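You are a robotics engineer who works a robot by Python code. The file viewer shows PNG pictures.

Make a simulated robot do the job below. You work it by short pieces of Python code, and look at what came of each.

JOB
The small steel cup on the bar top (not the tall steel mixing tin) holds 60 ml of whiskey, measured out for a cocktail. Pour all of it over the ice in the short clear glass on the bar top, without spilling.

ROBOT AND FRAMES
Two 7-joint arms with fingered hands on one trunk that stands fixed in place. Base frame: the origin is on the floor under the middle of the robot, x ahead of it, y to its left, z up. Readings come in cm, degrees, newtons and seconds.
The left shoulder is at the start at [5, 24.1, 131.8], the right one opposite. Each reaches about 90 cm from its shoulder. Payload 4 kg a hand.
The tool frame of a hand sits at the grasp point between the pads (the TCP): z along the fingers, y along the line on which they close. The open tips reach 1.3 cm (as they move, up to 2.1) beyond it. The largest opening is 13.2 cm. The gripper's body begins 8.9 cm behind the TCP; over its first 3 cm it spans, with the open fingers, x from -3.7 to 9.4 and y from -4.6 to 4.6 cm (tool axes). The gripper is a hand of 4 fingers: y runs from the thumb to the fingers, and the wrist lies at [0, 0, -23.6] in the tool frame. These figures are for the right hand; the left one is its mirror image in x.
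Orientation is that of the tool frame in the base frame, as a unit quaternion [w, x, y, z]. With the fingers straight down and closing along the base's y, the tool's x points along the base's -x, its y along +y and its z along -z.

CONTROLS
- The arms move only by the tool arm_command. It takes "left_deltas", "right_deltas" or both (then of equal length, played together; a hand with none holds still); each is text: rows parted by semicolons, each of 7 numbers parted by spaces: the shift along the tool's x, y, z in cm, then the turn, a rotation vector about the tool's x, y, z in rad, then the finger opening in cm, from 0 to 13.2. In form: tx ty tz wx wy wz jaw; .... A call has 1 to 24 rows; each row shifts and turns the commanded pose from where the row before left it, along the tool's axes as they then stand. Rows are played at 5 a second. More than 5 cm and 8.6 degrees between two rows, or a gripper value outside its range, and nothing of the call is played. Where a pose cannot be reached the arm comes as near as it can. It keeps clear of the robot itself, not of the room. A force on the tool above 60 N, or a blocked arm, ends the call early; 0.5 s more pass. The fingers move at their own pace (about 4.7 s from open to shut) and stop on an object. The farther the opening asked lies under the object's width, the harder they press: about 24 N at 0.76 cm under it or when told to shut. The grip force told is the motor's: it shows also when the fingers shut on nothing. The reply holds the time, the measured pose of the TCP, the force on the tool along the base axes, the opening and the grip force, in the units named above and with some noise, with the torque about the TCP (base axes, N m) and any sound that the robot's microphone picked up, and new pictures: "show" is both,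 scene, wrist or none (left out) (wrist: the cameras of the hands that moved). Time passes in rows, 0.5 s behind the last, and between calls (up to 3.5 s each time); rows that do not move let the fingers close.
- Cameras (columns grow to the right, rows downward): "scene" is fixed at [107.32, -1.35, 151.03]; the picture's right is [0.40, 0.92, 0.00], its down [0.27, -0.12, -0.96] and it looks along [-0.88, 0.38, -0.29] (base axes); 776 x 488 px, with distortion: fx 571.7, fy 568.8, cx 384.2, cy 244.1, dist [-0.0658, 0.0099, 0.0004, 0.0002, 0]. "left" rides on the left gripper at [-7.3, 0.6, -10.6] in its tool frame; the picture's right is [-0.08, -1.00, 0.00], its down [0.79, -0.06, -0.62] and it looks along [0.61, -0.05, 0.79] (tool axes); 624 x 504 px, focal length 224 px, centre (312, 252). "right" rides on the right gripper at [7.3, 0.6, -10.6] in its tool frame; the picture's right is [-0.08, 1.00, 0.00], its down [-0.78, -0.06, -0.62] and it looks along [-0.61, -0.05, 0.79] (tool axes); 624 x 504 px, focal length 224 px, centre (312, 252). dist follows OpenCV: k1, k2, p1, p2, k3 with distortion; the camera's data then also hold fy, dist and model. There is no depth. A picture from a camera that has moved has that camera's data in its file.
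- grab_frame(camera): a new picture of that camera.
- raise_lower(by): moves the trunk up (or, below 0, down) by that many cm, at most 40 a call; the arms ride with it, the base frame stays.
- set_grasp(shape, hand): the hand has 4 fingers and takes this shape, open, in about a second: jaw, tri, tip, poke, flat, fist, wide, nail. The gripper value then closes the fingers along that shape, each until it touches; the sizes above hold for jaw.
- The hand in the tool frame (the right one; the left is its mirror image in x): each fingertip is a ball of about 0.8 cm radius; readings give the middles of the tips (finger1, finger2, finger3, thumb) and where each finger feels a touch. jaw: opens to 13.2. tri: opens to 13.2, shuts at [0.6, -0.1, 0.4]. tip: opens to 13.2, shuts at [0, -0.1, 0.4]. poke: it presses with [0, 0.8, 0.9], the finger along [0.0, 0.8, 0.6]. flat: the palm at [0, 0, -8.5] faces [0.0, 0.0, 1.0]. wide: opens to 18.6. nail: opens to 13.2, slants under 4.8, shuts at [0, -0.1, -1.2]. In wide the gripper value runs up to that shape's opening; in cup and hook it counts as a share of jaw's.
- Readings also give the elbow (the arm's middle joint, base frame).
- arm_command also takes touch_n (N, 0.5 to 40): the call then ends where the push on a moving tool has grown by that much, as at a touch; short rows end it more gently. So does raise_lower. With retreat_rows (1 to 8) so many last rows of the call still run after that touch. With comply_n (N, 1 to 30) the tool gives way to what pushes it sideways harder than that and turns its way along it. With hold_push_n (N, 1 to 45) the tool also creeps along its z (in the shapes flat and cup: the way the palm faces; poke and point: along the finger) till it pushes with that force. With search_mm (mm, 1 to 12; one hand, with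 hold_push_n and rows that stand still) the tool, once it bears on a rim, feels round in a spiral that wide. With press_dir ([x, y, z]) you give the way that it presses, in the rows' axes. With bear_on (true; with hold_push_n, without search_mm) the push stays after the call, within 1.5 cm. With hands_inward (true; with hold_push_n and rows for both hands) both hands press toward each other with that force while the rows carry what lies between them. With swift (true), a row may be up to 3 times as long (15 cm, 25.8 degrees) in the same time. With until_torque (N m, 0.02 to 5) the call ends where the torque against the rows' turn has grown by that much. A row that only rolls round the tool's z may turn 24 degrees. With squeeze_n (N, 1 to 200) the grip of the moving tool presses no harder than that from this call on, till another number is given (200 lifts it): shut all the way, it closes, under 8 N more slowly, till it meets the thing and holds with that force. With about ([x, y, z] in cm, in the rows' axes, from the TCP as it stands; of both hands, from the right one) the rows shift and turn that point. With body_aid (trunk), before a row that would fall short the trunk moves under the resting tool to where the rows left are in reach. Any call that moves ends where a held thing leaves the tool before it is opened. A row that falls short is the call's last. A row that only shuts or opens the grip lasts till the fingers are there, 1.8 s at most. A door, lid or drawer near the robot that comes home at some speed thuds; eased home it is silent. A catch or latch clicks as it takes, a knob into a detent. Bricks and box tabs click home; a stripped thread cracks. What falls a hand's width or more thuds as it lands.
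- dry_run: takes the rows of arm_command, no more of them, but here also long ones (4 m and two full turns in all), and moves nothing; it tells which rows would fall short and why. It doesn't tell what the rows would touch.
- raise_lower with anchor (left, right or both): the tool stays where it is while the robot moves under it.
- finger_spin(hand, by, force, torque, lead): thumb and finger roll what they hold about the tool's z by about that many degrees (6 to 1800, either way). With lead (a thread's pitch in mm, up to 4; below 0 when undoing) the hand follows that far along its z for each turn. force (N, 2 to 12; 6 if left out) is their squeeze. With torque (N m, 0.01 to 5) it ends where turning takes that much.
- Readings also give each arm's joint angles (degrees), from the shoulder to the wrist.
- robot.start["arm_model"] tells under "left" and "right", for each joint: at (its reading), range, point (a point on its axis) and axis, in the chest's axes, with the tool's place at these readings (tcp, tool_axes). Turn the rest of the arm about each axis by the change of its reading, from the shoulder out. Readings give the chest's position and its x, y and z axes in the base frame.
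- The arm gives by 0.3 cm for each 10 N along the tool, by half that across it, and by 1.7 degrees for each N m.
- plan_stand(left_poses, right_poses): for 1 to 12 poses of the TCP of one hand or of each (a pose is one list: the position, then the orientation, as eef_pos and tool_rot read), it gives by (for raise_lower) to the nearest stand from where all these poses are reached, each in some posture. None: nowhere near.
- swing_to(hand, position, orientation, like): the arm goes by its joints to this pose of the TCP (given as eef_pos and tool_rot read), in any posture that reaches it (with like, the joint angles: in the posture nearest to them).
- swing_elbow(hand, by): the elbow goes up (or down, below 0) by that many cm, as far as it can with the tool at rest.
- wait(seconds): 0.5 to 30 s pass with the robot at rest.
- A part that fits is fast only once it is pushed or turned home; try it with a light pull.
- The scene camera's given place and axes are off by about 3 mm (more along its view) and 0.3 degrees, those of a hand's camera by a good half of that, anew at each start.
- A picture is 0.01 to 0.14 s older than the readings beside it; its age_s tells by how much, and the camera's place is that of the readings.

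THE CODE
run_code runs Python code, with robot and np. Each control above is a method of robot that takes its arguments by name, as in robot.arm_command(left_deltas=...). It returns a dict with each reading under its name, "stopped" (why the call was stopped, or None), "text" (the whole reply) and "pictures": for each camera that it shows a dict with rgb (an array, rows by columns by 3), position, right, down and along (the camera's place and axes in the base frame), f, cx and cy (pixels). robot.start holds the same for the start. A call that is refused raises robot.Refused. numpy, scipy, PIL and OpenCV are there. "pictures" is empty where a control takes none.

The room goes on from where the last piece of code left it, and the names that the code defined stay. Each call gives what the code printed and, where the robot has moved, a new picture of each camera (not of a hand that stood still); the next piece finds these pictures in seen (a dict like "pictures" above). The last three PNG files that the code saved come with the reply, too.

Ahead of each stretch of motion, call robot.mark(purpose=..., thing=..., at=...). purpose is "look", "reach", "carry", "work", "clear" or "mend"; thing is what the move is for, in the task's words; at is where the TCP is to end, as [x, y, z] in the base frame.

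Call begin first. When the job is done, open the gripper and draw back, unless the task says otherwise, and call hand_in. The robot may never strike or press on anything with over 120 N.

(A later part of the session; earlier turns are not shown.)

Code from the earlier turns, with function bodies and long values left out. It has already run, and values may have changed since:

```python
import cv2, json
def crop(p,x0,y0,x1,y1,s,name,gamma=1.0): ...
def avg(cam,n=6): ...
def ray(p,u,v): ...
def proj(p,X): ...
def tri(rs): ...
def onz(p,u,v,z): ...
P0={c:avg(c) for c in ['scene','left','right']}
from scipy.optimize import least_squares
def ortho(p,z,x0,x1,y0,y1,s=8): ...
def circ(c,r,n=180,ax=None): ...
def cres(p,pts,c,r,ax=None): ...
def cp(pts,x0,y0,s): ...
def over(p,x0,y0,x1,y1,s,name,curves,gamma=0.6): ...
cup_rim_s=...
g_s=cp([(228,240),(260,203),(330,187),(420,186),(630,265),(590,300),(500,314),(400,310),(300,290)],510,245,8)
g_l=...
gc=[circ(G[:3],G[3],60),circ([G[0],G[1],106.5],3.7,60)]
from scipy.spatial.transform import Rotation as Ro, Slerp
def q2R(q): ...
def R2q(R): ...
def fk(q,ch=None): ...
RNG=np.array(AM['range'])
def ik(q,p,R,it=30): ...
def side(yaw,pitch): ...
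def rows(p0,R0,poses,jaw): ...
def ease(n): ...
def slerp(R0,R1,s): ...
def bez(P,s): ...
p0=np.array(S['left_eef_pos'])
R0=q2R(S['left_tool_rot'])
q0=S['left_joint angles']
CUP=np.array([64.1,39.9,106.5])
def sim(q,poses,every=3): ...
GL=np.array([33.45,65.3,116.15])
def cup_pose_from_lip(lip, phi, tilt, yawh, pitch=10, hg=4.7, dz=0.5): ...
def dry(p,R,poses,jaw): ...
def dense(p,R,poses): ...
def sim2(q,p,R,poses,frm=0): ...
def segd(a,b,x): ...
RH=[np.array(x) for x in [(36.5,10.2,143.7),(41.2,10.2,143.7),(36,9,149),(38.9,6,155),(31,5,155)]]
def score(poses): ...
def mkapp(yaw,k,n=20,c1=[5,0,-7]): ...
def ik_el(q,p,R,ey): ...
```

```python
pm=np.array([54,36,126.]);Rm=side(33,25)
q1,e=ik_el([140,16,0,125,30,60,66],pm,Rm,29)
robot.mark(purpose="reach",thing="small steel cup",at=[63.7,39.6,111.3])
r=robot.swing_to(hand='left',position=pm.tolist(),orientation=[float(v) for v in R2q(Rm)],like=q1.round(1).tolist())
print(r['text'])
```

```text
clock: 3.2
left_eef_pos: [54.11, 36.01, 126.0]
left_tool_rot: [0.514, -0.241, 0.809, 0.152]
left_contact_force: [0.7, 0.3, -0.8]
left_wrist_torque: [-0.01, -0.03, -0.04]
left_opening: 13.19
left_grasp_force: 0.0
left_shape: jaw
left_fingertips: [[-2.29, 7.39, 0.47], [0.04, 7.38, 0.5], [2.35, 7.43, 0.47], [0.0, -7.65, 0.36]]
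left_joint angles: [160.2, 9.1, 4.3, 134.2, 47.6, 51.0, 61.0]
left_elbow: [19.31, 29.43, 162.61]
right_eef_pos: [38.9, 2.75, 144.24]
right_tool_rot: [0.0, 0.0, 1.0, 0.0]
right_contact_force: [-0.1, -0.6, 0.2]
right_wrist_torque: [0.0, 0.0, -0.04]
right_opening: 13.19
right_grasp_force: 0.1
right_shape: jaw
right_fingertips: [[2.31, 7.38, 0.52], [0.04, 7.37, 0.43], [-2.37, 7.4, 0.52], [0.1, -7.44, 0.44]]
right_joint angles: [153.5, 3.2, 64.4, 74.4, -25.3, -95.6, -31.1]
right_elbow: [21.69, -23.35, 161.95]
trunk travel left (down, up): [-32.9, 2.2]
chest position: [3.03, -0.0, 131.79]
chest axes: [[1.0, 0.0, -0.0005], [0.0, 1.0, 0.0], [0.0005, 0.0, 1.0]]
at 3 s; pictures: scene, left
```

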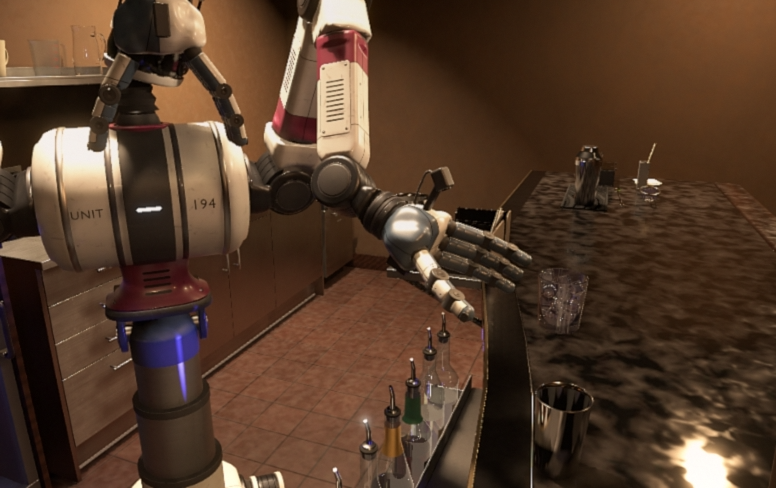

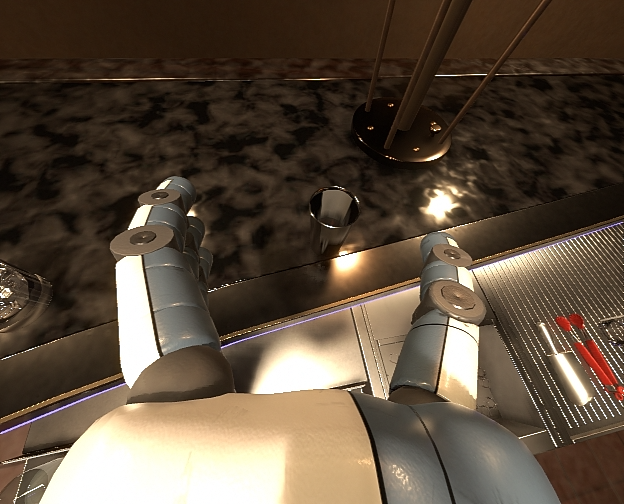

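```python
P1={c:avg(c,4) for c in ['scene','left']}
over(P1['left'],285,170,385,280,9,'a.png',[circ([64.1,39.9,115.7],3.13,60),circ([64.1,39.9,106.5],2.6,60)],0.5)
over(P1['left'],0,240,100,350,9,'b.png',gc,0.5)
crop(P1['scene'],300,140,600,340,4,'c.png',0.6)
for z in np.arange(105,108,0.25):
    a=ortho(P0['scene'],z,56,70,54,72,4).astype(np.float32).mean(2); b=ortho(P1['left'],z,56,70,54,72,4).astype(np.float32).mean(2)
    c=ortho(P0['left'],z,42,54,58,72,4).astype(np.float32).mean(2); d=ortho(P1['left'],z,42,54,58,72,4).astype(np.float32).mean(2)
    f=lambda a:(cv2.GaussianBlur(np.log(a+5),(0,0),1.5)-cv2.GaussianBlur(np.log(a+5),(0,0),8))
    print(z,np.corrcoef(f(a).ravel(),f(b).ravel())[0,1].round(2),np.corrcoef(f(c).ravel(),f(d).ravel())[0,1].round(2))
```

```text
105.0 0.03 0.08
105.25 0.12 0.12
105.5 0.23 0.17
105.75 0.32 0.24
106.0 0.42 0.3
106.25 0.51 0.34
106.5 0.57 0.37
106.75 0.57 0.39
107.0 0.49 0.4
107.25 0.36 0.4
107.5 0.22 0.38
107.75 0.09 0.35
at 3 s; pictures: a.png, b.png, c.png
```

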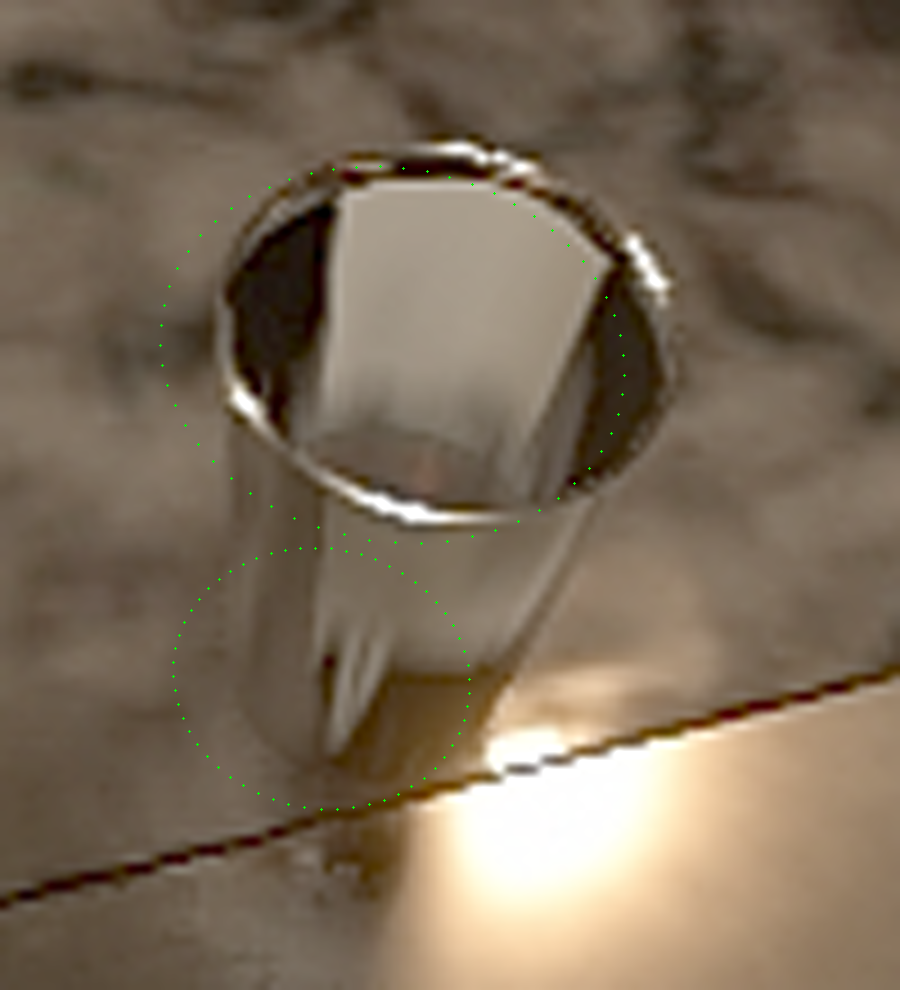

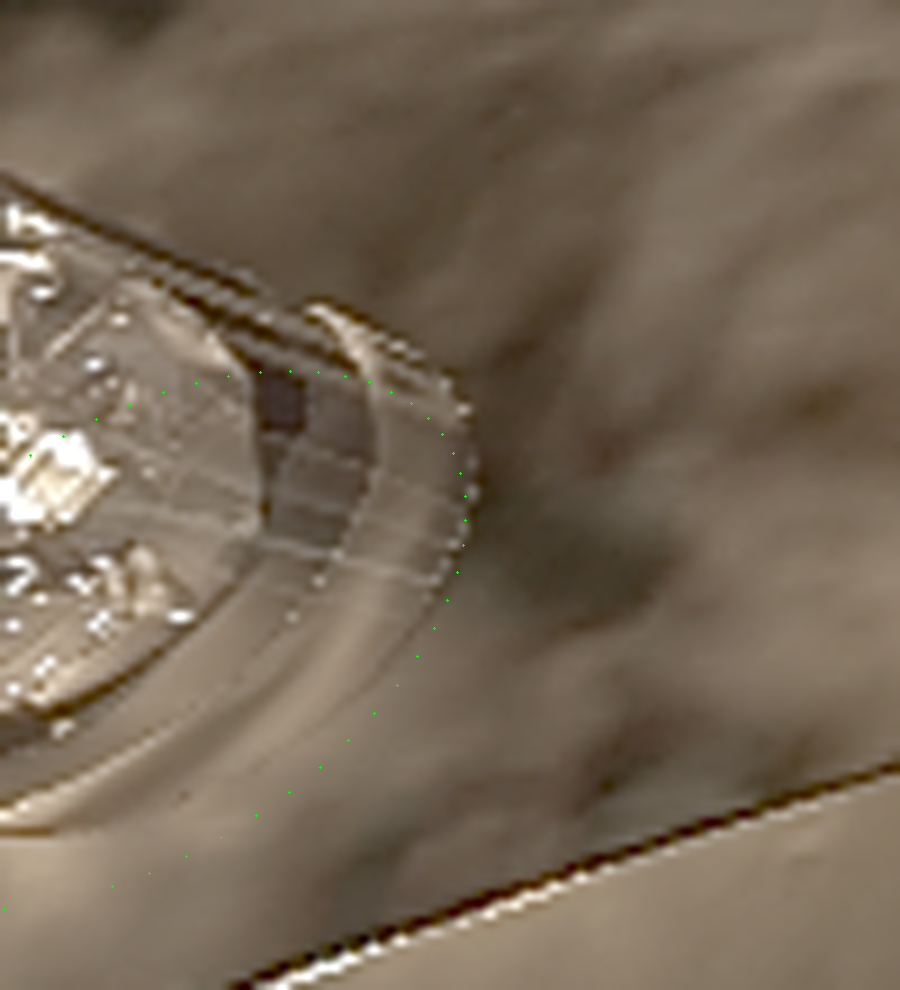

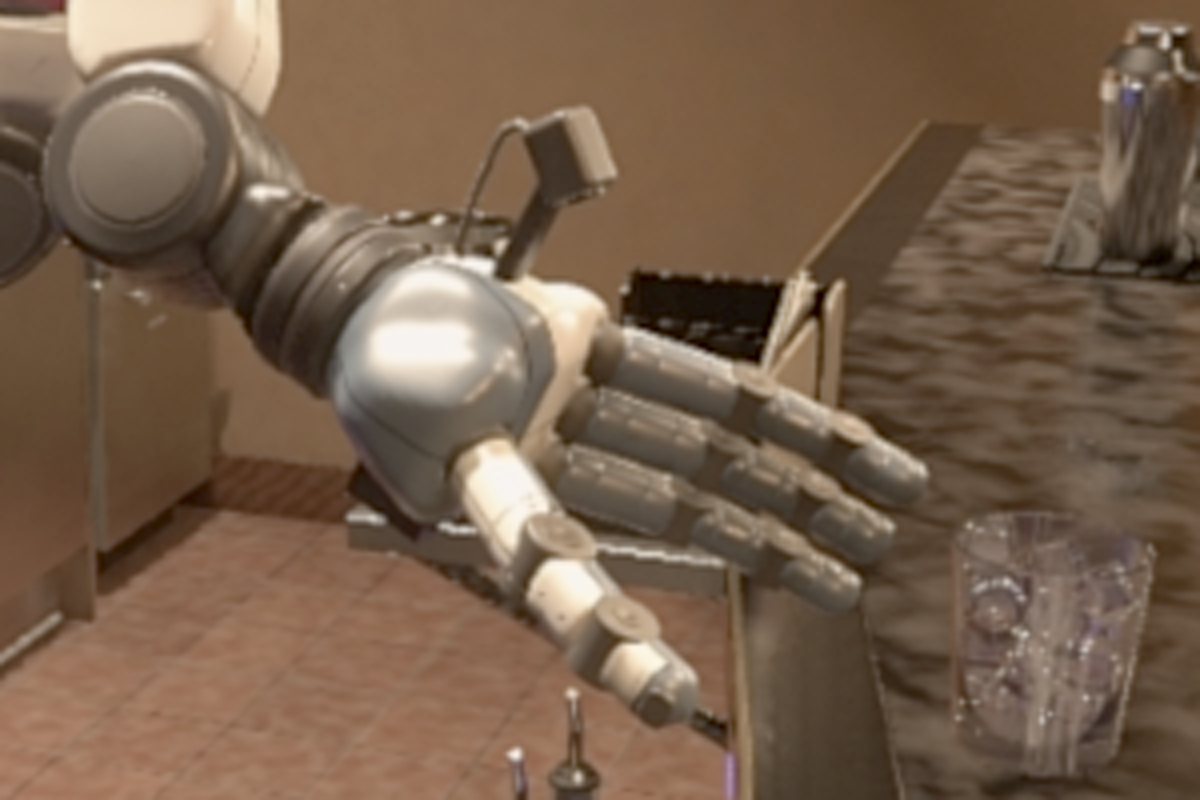

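```python
cup_rim_l=cp([(222,320),(240,245),(290,188),(370,157),(450,150),(520,166),(590,208),(645,262),(670,350),(650,435),(590,490),(490,518),(400,510),(320,474),(245,402)],285,170,9)
f=least_squares(lambda x:np.r_[cres(P0['scene'],cup_rim_s,x[:3],x[3]),cres(P1['left'],cup_rim_l,x[:3],x[3])],[64.5,39.5,116,3.1]);print(f.x,f.fun.round(1))
C=f.x.copy()
ZB=106.7
cc=[circ(C[:3],C[3],60),circ([C[0],C[1],ZB],2.4,60),circ([C[0],C[1],ZB+3.4],2.5,60)]
over(P1['left'],285,170,385,280,9,'a.png',cc,0.5)
over(P0['scene'],500,360,630,488,8,'b.png',cc,0.5)
print(onz(P1['left'],402,132,107.5))
```

```text
[ 64.55740115  39.39502733 116.07215257   3.0554692 ] [ 0.2  0.4  0.2  0.3  0.1  0.6  0.5  0.2 -0.1 -0.1 -0.1 -0.4 -0.4 -0.1
 -0.3  0.1  0.  -0.5 -0.1 -0.5  0.1  0.2  0.1  0.  -0.2 -0.1]
[ 96.96016433  41.02142791 107.5       ]
at 3 s; pictures: a.png, b.png
```

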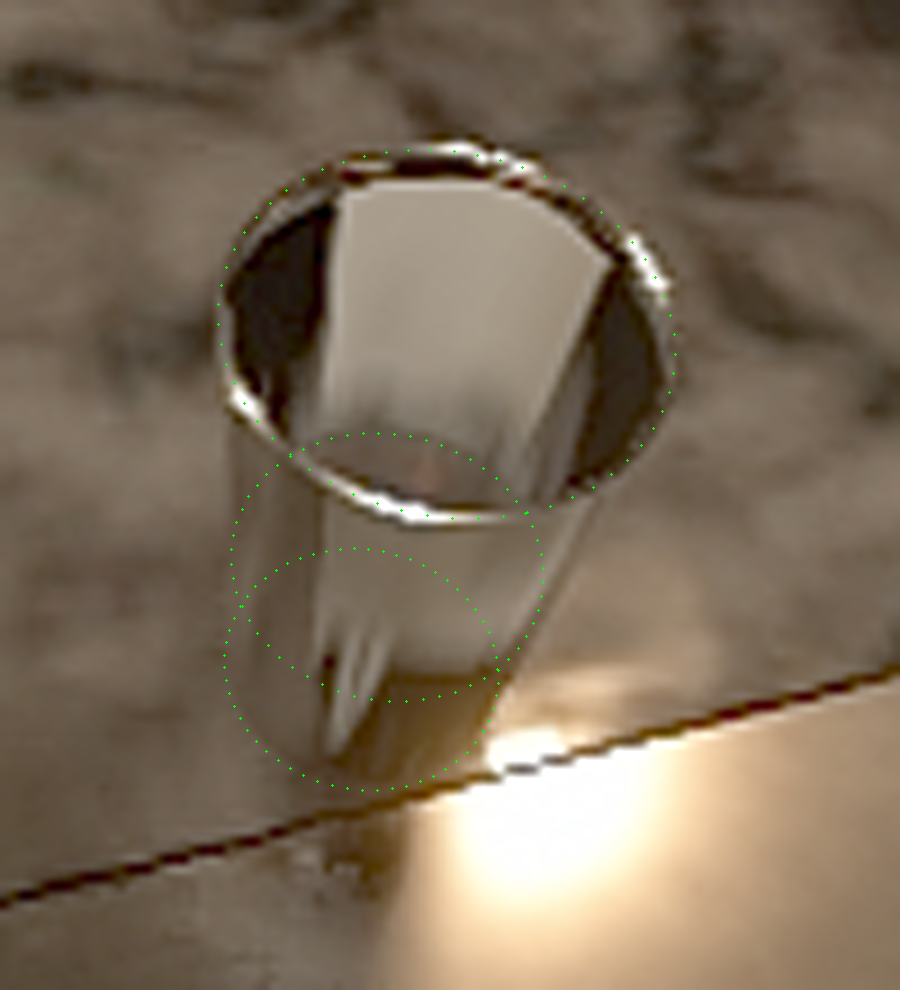

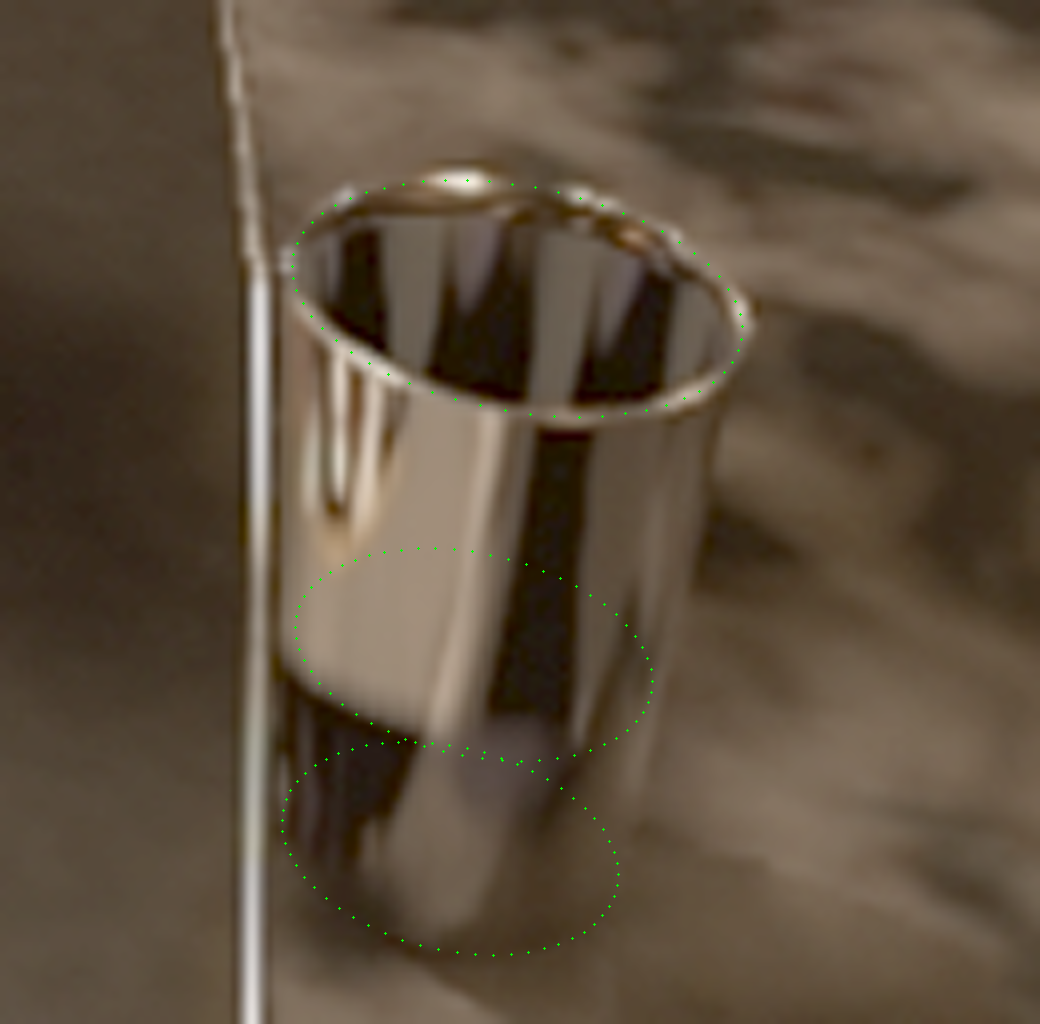

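```python
CUP=np.array([C[0],C[1],ZB]);H=9.4;RC=3.1
def cur(r): return np.array(r['left_eef_pos']),q2R(r['left_tool_rot'])
YG,PG=35,8
Rg=side(YG,PG);pg=CUP+[0,0,4.6]-0.6*Rg[:,2]
pc,Rc=pm,Rm
n=14
poses=[(bez([pc,pc+[1,-1,-8],pg-7*Rg[:,2]+[0,0,0.5],pg],s),slerp(Rc,Rg,s)) for s in ease(n)]
yawh,off=100,-58
phi=yawh+off;d=np.array([np.cos(np.radians(phi)),np.sin(np.radians(phi)),0])
seq=[cup_pose_from_lip(GL-b*d+[0,0,h],phi,t,yawh,PG) for t,b,h in [(0,7,6),(30,4,5),(60,1.5,2.5),(90,1.3,2),(118,1,2)]]
t=dry(pc,Rc,poses+[(pg+[0,0,5],Rg)]+seq,9);print(t)
if 'every row' in dry(pc,Rc,poses,9):
    robot.mark(purpose="reach",thing="small steel cup",at=pg.round(1).tolist())
    r=robot.arm_command(left_deltas=rows(pc,Rc,poses,np.r_[[13.2]*5,np.linspace(12.7,8.6,9)]))
    pc,Rc=poses[-1]
    print('\n'.join(l for l in r['text'].split('\n') if not l.startswith('right')))
```

```text
every row is in reach
rows 14 max step [2.07 1.9 ]
clock: 6.4
left_eef_pos: [64.07, 39.06, 111.37]
left_tool_rot: [0.627, -0.227, 0.719, 0.196]
left_contact_force: [0.0, -0.8, 0.0]
left_wrist_torque: [-0.01, 0.0, -0.02]
left_opening: 8.56
left_grasp_force: 0.0
left_shape: jaw
left_fingertips: [[-2.33, 4.95, 0.44], [-0.01, 4.79, 0.49], [2.3, 4.9, 0.53], [0.0, -5.17, 0.42]]
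left_joint angles: [118.3, 7.1, 2.9, 109.0, 31.3, 77.2, 80.1]
left_elbow: [36.41, 28.53, 145.2]
left joints allow a turn about the tool's z of: [60.0, -190.0]
trunk travel left (down, up): [-32.9, 2.2]
chest position: [3.02, -0.0, 131.8]
chest axes: [[1.0, 0.0, -0.0004], [0.0, 1.0, 0.0], [0.0004, 0.0, 1.0]]
at 6 s; pictures: scene, left
```

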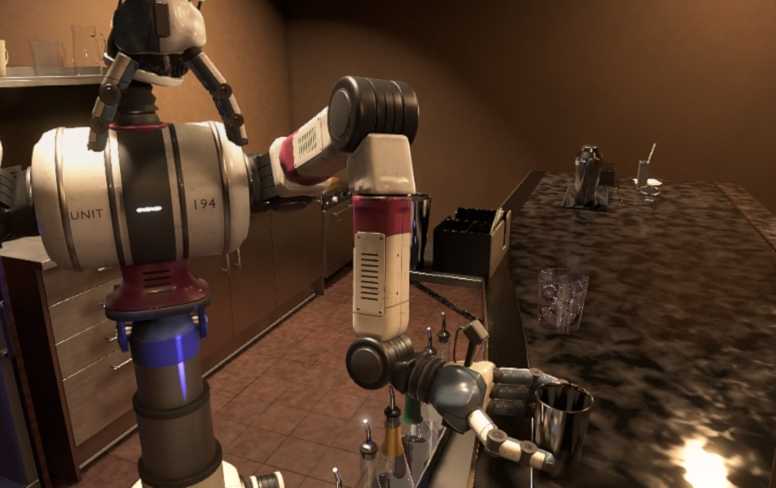

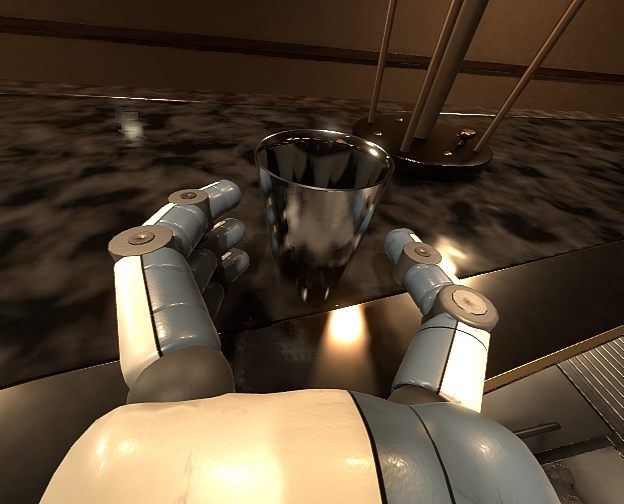

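```python
P2={c:avg(c,3) for c in ['scene','left']}
pm_,Rm_=cur(r)
tips=[circ(pm_+Rm_@np.array(t),0.8,20) for t in r['left_fingertips']]
over(P2['left'],180,100,460,340,4,'a.png',[circ(C[:3],C[3],90),circ([C[0],C[1],ZB],2.45,60)]+tips,0.5)
over(P2['scene'],470,350,630,488,7,'b.png',[circ(C[:3],C[3],90)]+tips,0.5)
print(Rm_.T@(np.array([C[0],C[1],pm_[2]])-pm_))
```

```text
[-0.08097901 -0.00412468  0.58585713]
at 6 s; pictures: a.png, b.png
```

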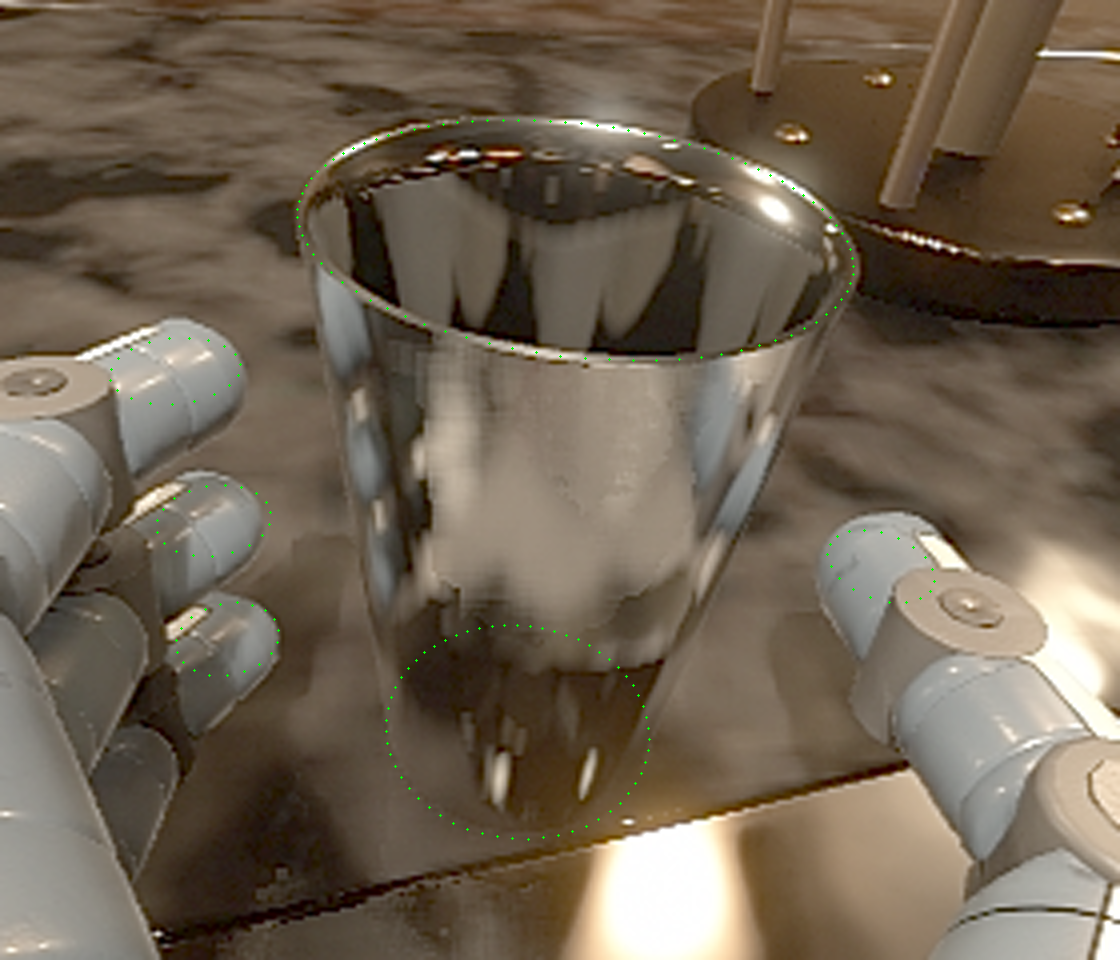

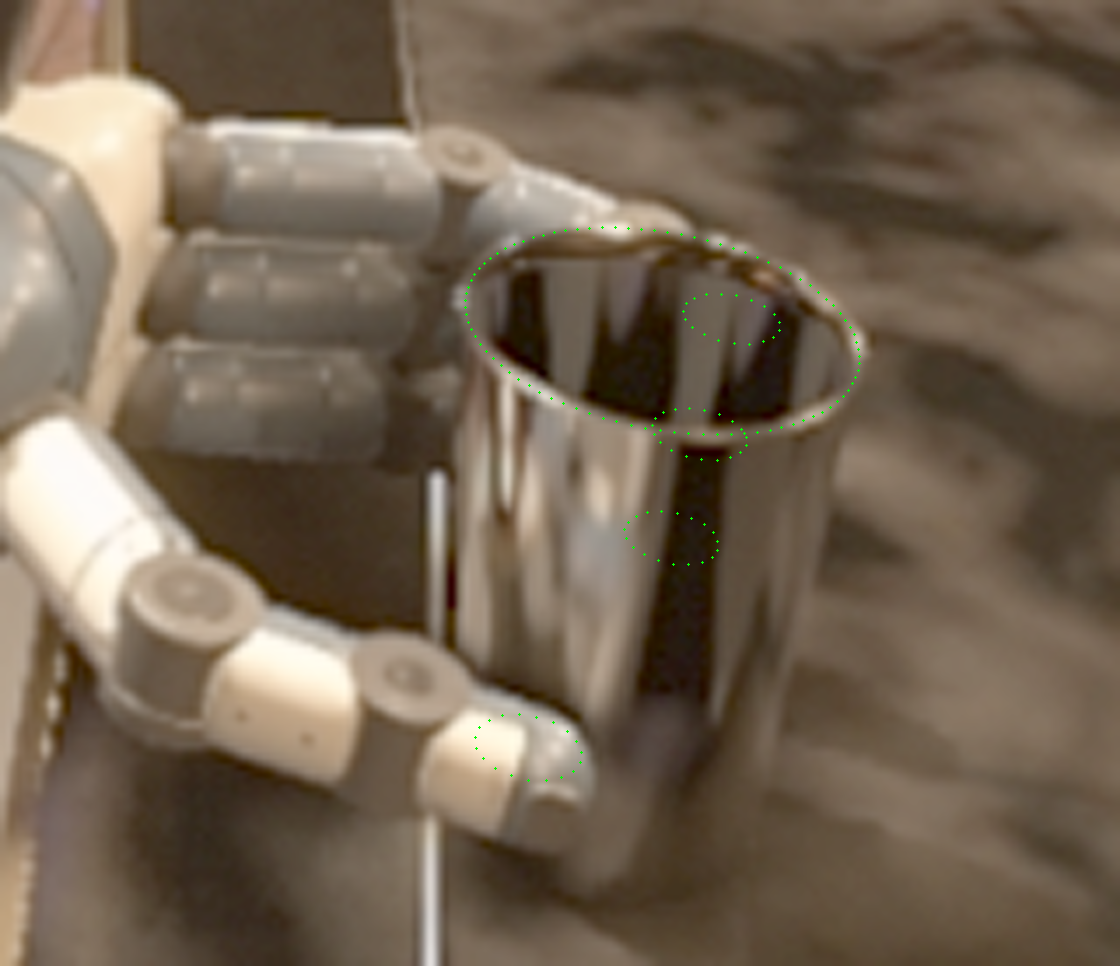

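```python
def show(r): print('stopped:',r['stopped']);print('\n'.join(l for l in r['text'].split('\n') if not l.startswith(('right','chest a','trunk'))))
pg=pc+Rc@np.array([0,0.12,0.22])
robot.mark(purpose="reach",thing="small steel cup",at=pg.round(1).tolist())
r=robot.arm_command(left_deltas=rows(pc,Rc,[(pg,Rg)]*4,[8.0,6.4,4.5,4.5]),squeeze_n=14)
pc=pg;show(r)
```

```text
rows 4 max step [0.25 0.  ]
stopped: None
clock: 9.0
left_eef_pos: [64.12, 39.27, 111.41]
left_tool_rot: [0.626, -0.227, 0.72, 0.196]
left_contact_force: [0.7, -0.2, -0.5]
left_mean force: [0.03, -0.05, -0.21]
left_wrist_torque: [-0.02, 0.0, -0.03]
left_opening: 4.88
left_grasp_force: 13.2
left_shape: jaw
left_fingertips: [[-2.29, 3.4, 0.41], [0.07, 3.35, 0.52], [2.31, 3.1, 0.51], [0.02, -3.41, 0.28]]
left_touch: [[-2.24, 2.78, 0.36], [0.0, 2.74, 0.46], [2.25, 2.46, 0.58], [0.0, -2.71, 0.19]]
left_joint angles: [118.3, 7.3, 2.8, 108.8, 31.0, 76.9, 80.1]
left_elbow: [36.64, 28.49, 145.3]
left joints allow a turn about the tool's z of: [60.0, -190.0]
chest position: [3.02, -0.0, 131.8]
at 9 s; pictures: scene, left
```

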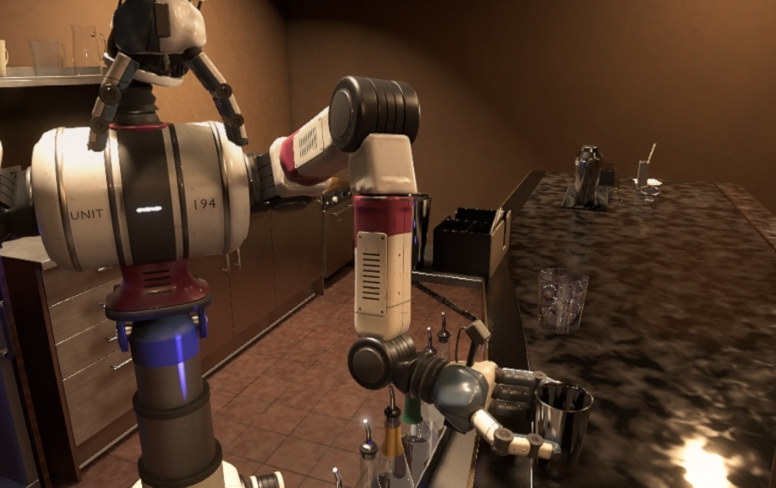

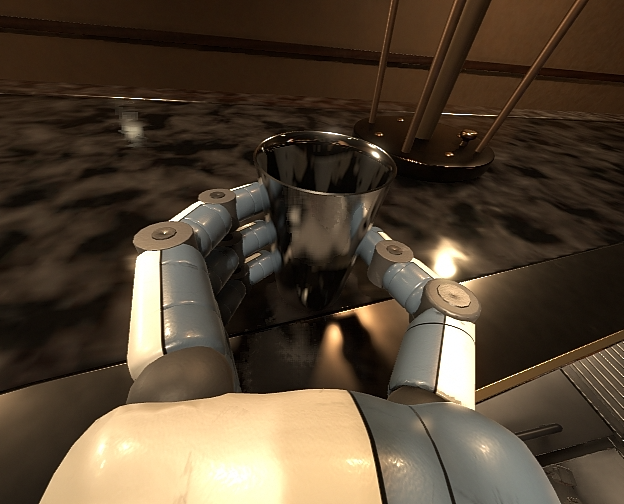

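```python
P3={c:avg(c,3) for c in ['scene','left']}
pm_,Rm_=cur(r);PGRASP=(pc.copy(),Rc.copy());PGM=(pm_.copy(),Rm_.copy())
def toolcam(p,pt,Rt):
    q=dict(p);q['position']=Rt.T@(p['position']-pt)
    for k in ['right','down','along']:q[k]=Rt.T@p[k]
    return q
TC=toolcam(P3['left'],pm_,Rm_)
def onx(p,u,v,x):
    o,d=ray(p,u,v);return o+d*(x-o[0])/d[0]
print(onx(TC,393,248,-1),onx(TC,451,295,-1.15),onx(TC,217,195,-3.2),onx(TC,164,233,-3.4))
rim_t=Rm_.T@(C[:3]-pm_);ax_t=Rm_.T@np.array([0,0,1.]);print(rim_t,ax_t)
over(TC,180,100,460,340,4,'a.png',[circ(rim_t,C[3],90,ax_t),circ(rim_t-H*ax_t,2.45,60,ax_t)],0.5)
def caps(pts,rad):
    out=[]
    for a,b in zip(pts[:-1],pts[1:]):
        for s in np.linspace(0,1,6): out.append(np.r_[np.array(a)*(1-s)+np.array(b)*s,rad])
    return out
HAND=caps([(0,-3.4,0.3),(0,-4.2,-1.7),(0,-5.7,-4.3),(0,-3,-9)],1.25)
for x in [-2.3,0,2.3]:HAND+=caps([(x,3.4,0.5),(x,4.8,-1.2),(x,6,-4),(x,3.5,-9)],1.25)
HAND+=caps([(0,0,-12),(0,0,-23.6)],5)+caps([(-7.5,0.6,-11),(-8,0.6,-12)],2.2)
HAND=np.array(HAND)
def cuppts(): return np.vstack([circ(rim_t-s*ax_t,3.15-0.7*s/H,36,ax_t) for s in np.linspace(0,H,20)])
def dglass(X):
    rr=np.linalg.norm(X[:,:2]-GL[:2],axis=1)-4.3;zz=X[:,2]-GL[2]
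    return np.where((rr<0)&(zz<0),np.maximum(rr,zz),np.hypot(np.maximum(rr,0),np.maximum(zz,0)))
def clear(p,R): return round((dglass(HAND[:,:3]@R.T+p)-HAND[:,3]).min(),2),round(dglass(cuppts()@R.T+p).min(),2)
YH=100
pe=np.array([28.3,55.8,117.8]);Re=side(YH,PG)
def ease2(n):
    s=np.arange(1,n+1)/n;return s**3*(10-15*s+6*s*s)*0.5+0.5*ease(n)
carry=[(bez([pc,pc+[0,0,8],pc+[-8,6,7],pe+[10,-3,0.5],pe],s),side(YG+(YH-YG)*(s*s*(3-2*s)),PG)) for s in ease(22)]
for p,R in carry:print(p.round(1),clear(p,R))
q=sim2(r['left_joint angles'],pc,Rc,carry[3::3])
print(dry(pc,Rc,carry,4.5));_=rows(pc,Rc,carry,4.5)
print(dry(pc,Rc,carry[1::2]+seq[1:],4.5),[clear(*s) for s in seq])
```

```text
[-1.         -3.88763364 -1.7258563 ] [-1.15       -5.24367754 -4.82968527] [-3.2         4.33923284 -1.80886149] [-3.4         4.78498621 -5.06986602]
[-4.67626867 -0.15687044 -0.22476915] [-0.99020516 -0.00196357 -0.13960615]
[ 64.2  39.3 111.5] (np.float64(27.93), np.float64(33.09))
[ 64.2  39.3 112. ] (np.float64(27.91), np.float64(33.07))
[ 64.1  39.3 112.7] (np.float64(27.83), np.float64(32.98))
[ 63.9  39.5 113.6] (np.float64(27.62), np.float64(32.77))
[ 63.5  39.8 114.5] (np.float64(27.22), np.float64(32.32))
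[ 62.7  40.3 115.5] (np.float64(26.53), np.float64(31.51))
[ 61.6  41.  116.3] (np.float64(25.52), np.float64(30.26))
[ 60.   41.9 117. ] (np.float64(24.16), np.float64(28.46))
[ 58.   43.1 117.5] (np.float64(22.48), np.float64(26.14))
[ 55.4  44.4 117.9] (np.float64(20.53), np.float64(23.32))
[ 52.5  45.9 118.1] (np.float64(17.94), np.float64(20.1))
[ 49.2  47.5 118.2] (np.float64(15.24), np.float64(16.66))
[ 45.8  49.1 118.2] (np.float64(12.29), np.float64(13.22))
[ 42.4  50.6 118.2] (np.float64(9.74), np.float64(10.0))
[ 39.2  51.9 118.2] (np.float64(7.84), np.float64(7.26))
[ 36.3  53.  118.1] (np.float64(6.74), np.float64(5.2))
[ 33.8  54.  118. ] (np.float64(5.89), np.float64(3.93))
[ 31.7  54.7 117.9] (np.float64(4.64), np.float64(3.33))
[ 30.2  55.2 117.9] (np.float64(3.97), np.float64(3.19))
[ 29.1  55.5 117.8] (np.float64(3.67), np.float64(3.25))
[ 28.5  55.7 117.8] (np.float64(3.56), np.float64(3.36))
[ 28.3  55.8 117.8] (np.float64(3.54), np.float64(3.4))
   1 [ 63.9  39.5 113.6] [122.   7.   3. 110.  33.  76.  78.] elb [ 36.  28. 147.] wr [ 45.  26. 117.] 0.0
   2 [ 61.6  41.  116.3] [126.   7.   4. 113.  42.  77.  75.] elb [ 34.  28. 149.] wr [ 45.  25. 120.] 0.0
   3 [ 55.4  44.4 117.9] [129.   8.   6. 116.  59.  83.  73.] elb [ 33.  29. 151.] wr [ 44.  24. 121.] 0.0
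   4 [ 45.8  49.1 118.2] [131.  12.   5. 120.  75.  90.  76.] elb [ 32.  31. 151.] wr [ 42.  26. 122.] 0.0
   5 [ 36.3  53.  118.1] [133.  18.  -0. 126.  81.  93.  83.] elb [ 31.  34. 152.] wr [ 38.  30. 121.] 0.0
   6 [ 30.2  55.2 117.9] [135.  21.  -6. 133.  81.  93.  89.] elb [ 30.  37. 152.] wr [ 34.  32. 121.] 0.0
   7 [ 28.3  55.8 117.8] [136.  22.  -8. 136.  79.  92.  91.] elb [ 29.  37. 152.] wr [ 32.  33. 121.] 0.0
every row is in reach
rows 22 max step [3.75 6.89]
every row is in reach [(np.float64(2.29), np.float64(3.02)), (np.float64(1.58), np.float64(2.44)), (np.float64(0.54), np.float64(0.92)), (np.float64(1.81), np.float64(1.86)), (np.float64(3.35), np.float64(1.87))]
at 9 s; pictures: scene, a.png
```

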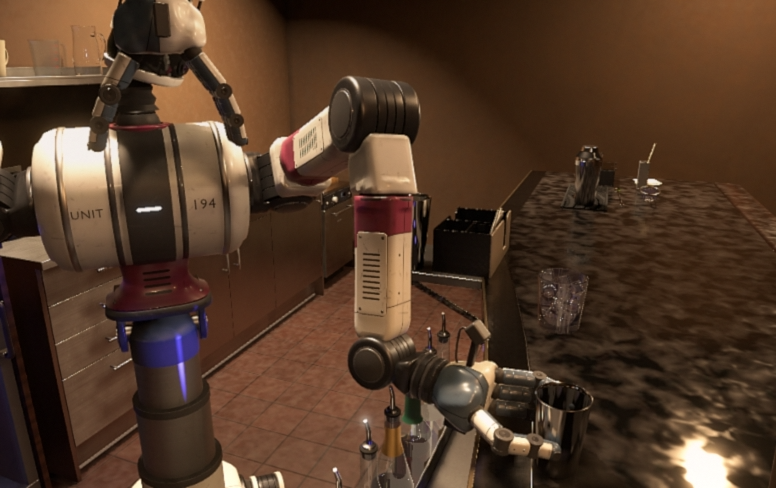

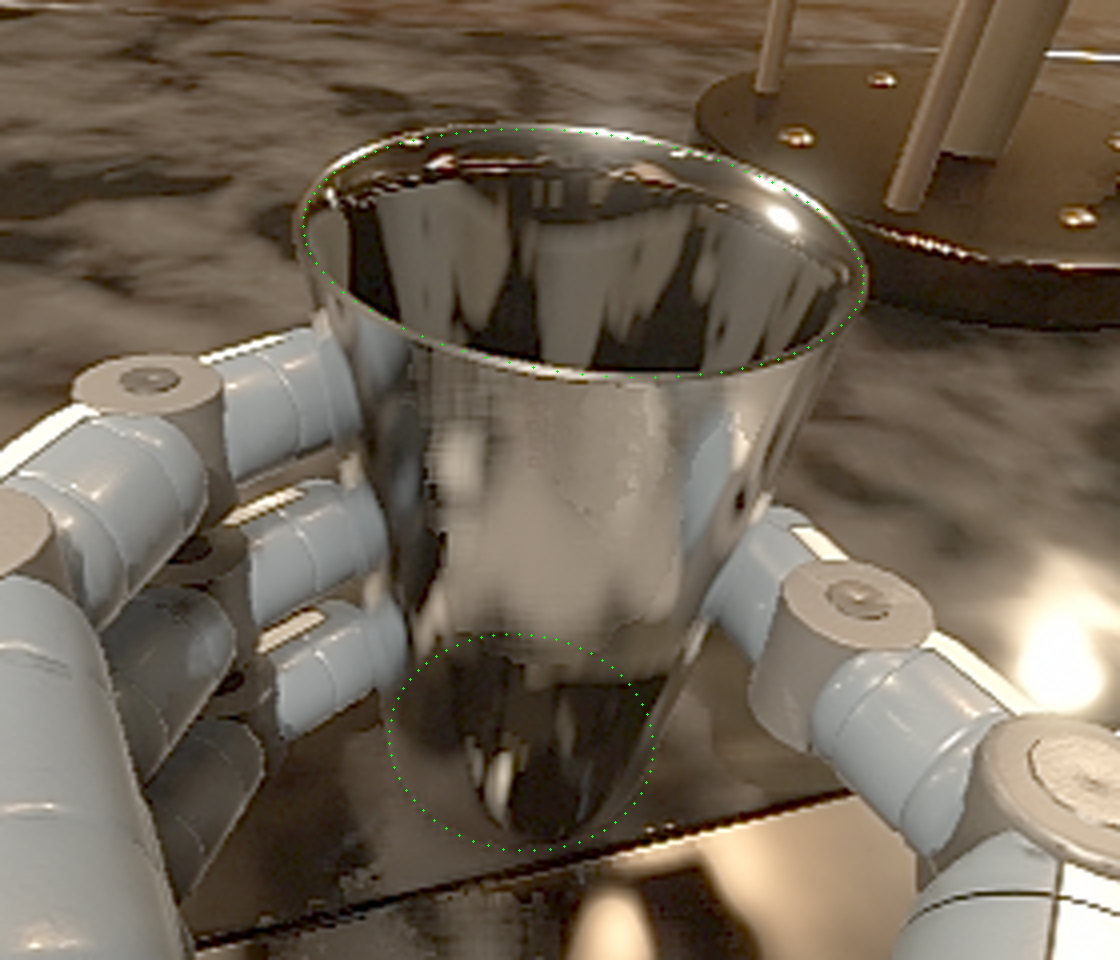

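```python
pe=np.array([27.5,56.2,118.0])
carry=[(bez([pc,pc+[0,0,8],pc+[-8,6,7],pe+[10,-3.5,0.5],pe],s),side(YG+(YH-YG)*(s*s*(3-2*s)),PG)) for s in ease(24)]
robot.mark(purpose="carry",thing="small steel cup of whiskey",at=pe.tolist())
r=robot.arm_command(left_deltas=rows(pc,Rc,carry,4.5))
pc,Rc=carry[-1];show(r)
```

```text
rows 24 max step [3.52 6.33]
stopped: None
clock: 14.1
left_eef_pos: [27.5, 56.32, 117.89]
left_tool_rot: [-0.422, 0.579, -0.485, -0.501]
left_contact_force: [-0.5, 0.0, -1.8]
left_wrist_torque: [0.0, 0.01, -0.01]
left_opening: 4.88
left_grasp_force: 11.9
left_shape: jaw
left_fingertips: [[-2.26, 3.24, 0.48], [0.07, 3.35, 0.52], [2.31, 3.1, 0.51], [0.02, -3.41, 0.28]]
left_touch: [[-2.24, 2.83, 0.4], [-0.04, 2.67, 0.47], [2.23, 2.56, 0.54], [0.0, -2.62, 0.2]]
left_joint angles: [136.5, 21.8, -9.7, 137.0, 77.8, 91.2, 92.3]
left_elbow: [29.07, 37.33, 152.61]
left joints allow a turn about the tool's z of: [270.0, -80.0]
chest position: [3.02, 0.01, 131.81]
at 14 s; pictures: scene, left
```

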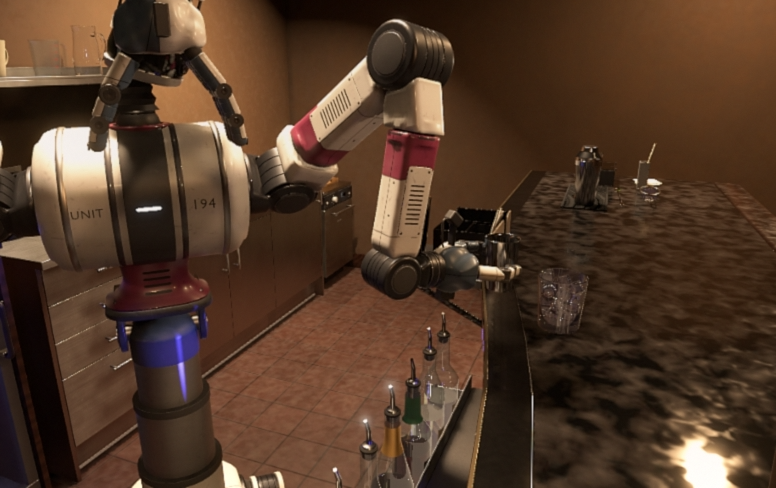

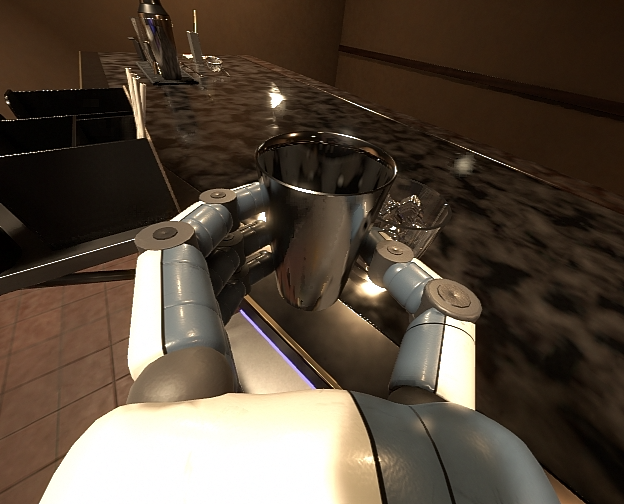

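```python
P4={c:avg(c,6) for c in ['scene','left']}
pm_,Rm_=cur(r)
TC4=toolcam(P4['left'],pm_,Rm_)
over(TC4,180,100,460,340,4,'a.png',[circ(rim_t,C[3],90,ax_t),circ(rim_t-H*ax_t,2.45,60,ax_t)],0.5)
over(P4['left'],350,160,470,290,8,'b.png',[circ(GL,4.2,60),circ([GL[0],GL[1],ZB],3.6,40)],0.5)
over(P4['scene'],470,215,610,350,7,'c.png',[circ(GL,4.2,40),circ(pm_+Rm_@rim_t,C[3],30,Rm_@ax_t)],0.5)
```

```text
at 14 s; pictures: a.png, b.png, c.png
```

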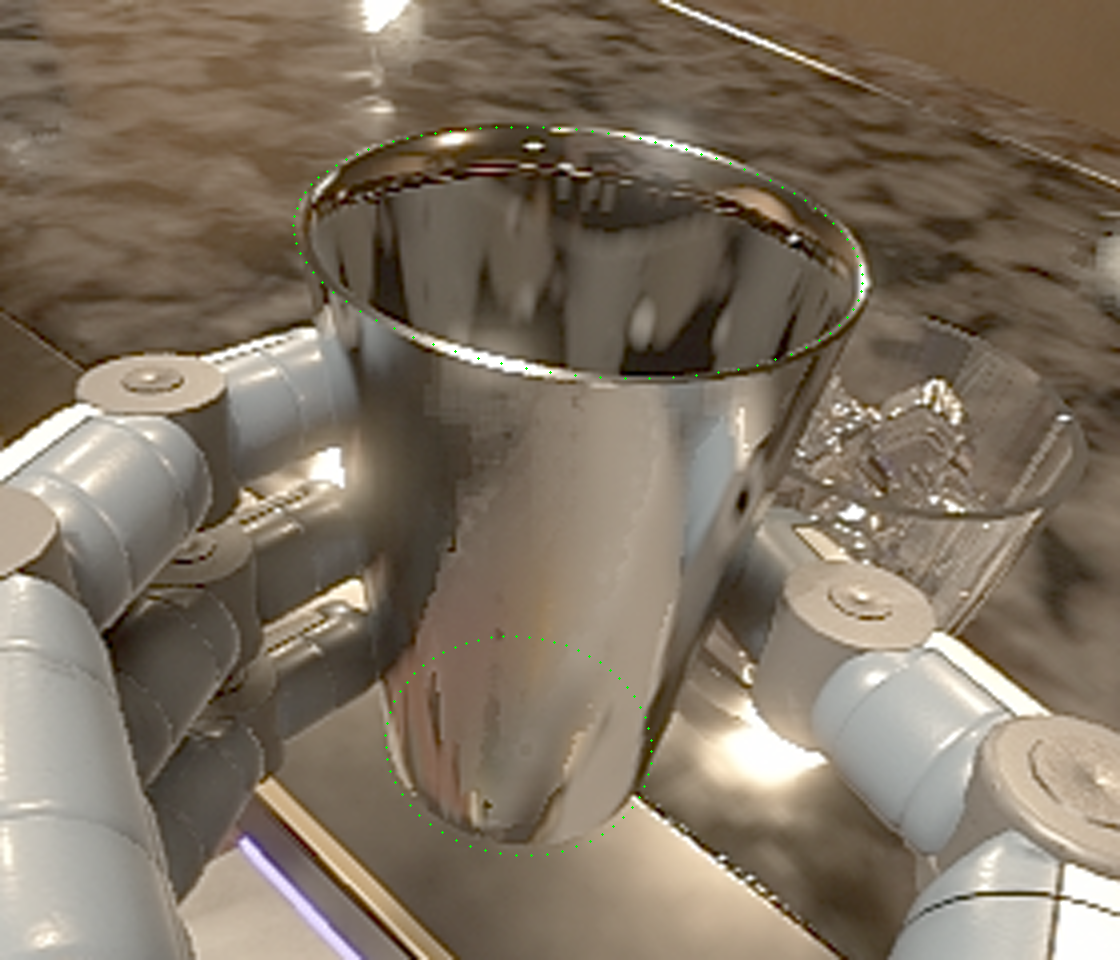

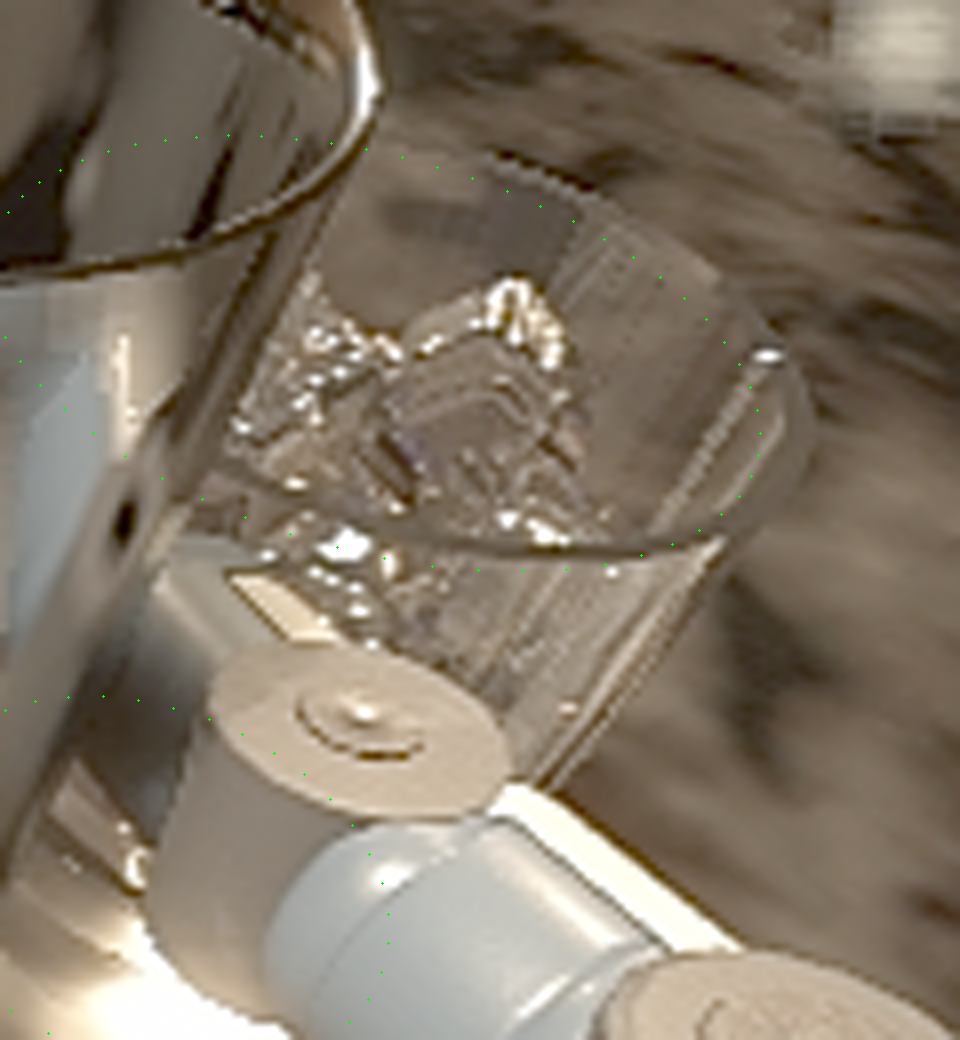

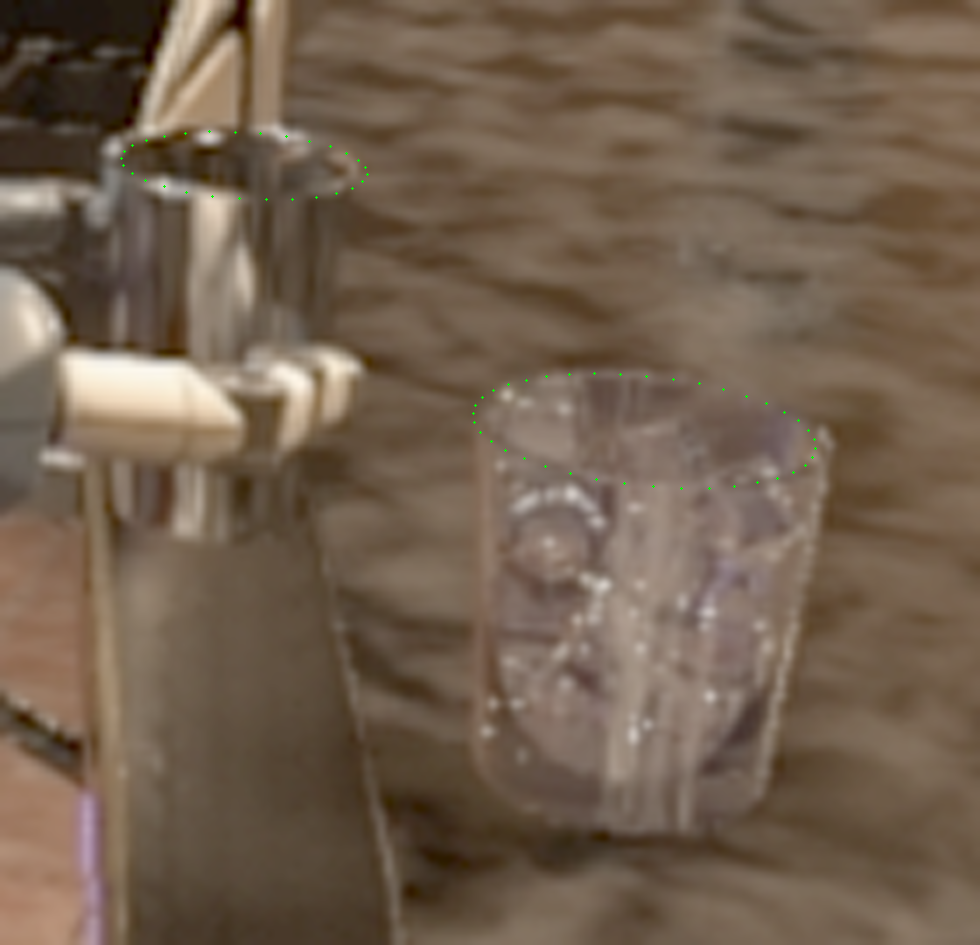

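```python
g_l4=cp([(495,156),(580,190),(650,230),(715,280),(775,350),(805,420),(785,490),(720,537),(630,554),(520,551),(420,538),(320,508),(230,470)],350,160,8)
for w in [0,1]:
    f=least_squares(lambda x:np.r_[w*cres(P0['scene'],g_s+[2,0],x[:3],x[3]),cres(P0['left'],g_l,x[:3],x[3]),cres(P4['left'],g_l4,x[:3],x[3])],[33.7,65.3,116,4.2]);print(f.x,f.fun.round(1))
G=f.x.copy()
gc=[circ(G[:3],G[3],60),circ([G[0],G[1],ZB],3.5,40)]
over(P4['left'],350,160,470,290,8,'b.png',gc,0.5)
over(P0['left'],150,120,280,250,8,'c.png',gc)
over(P1['left'],0,240,100,350,9,'a.png',gc,0.5)
```

```text
[ 33.62138957  64.78626582 116.71550975   4.08165139] [-0.  -0.  -0.  -0.   0.   0.   0.   0.   0.  -0.1 -0.4  0.1 -0.1 -0.1
 -0.4 -0.6 -0.7  0.4  0.9  0.8  0.2  0.1 -0.3 -0.6 -0.8  0.1  0.8  1.1
  0.4 -0.3 -0.2 -0.5 -0.6]
[ 33.68544521  65.08398552 116.52287006   4.15848773] [-1.3 -2.2 -1.3 -0.6  4.3  2.6  1.3  0.9  0.6 -2.6 -2.7 -1.4 -0.9 -0.2
  0.1  0.4  0.7  1.4  1.4  0.7  0.5  0.4  0.1 -0.2 -0.4  0.4  0.9  1.
  0.2 -0.6 -0.5 -0.9 -1. ]
at 14 s; pictures: b.png, c.png, a.png
```

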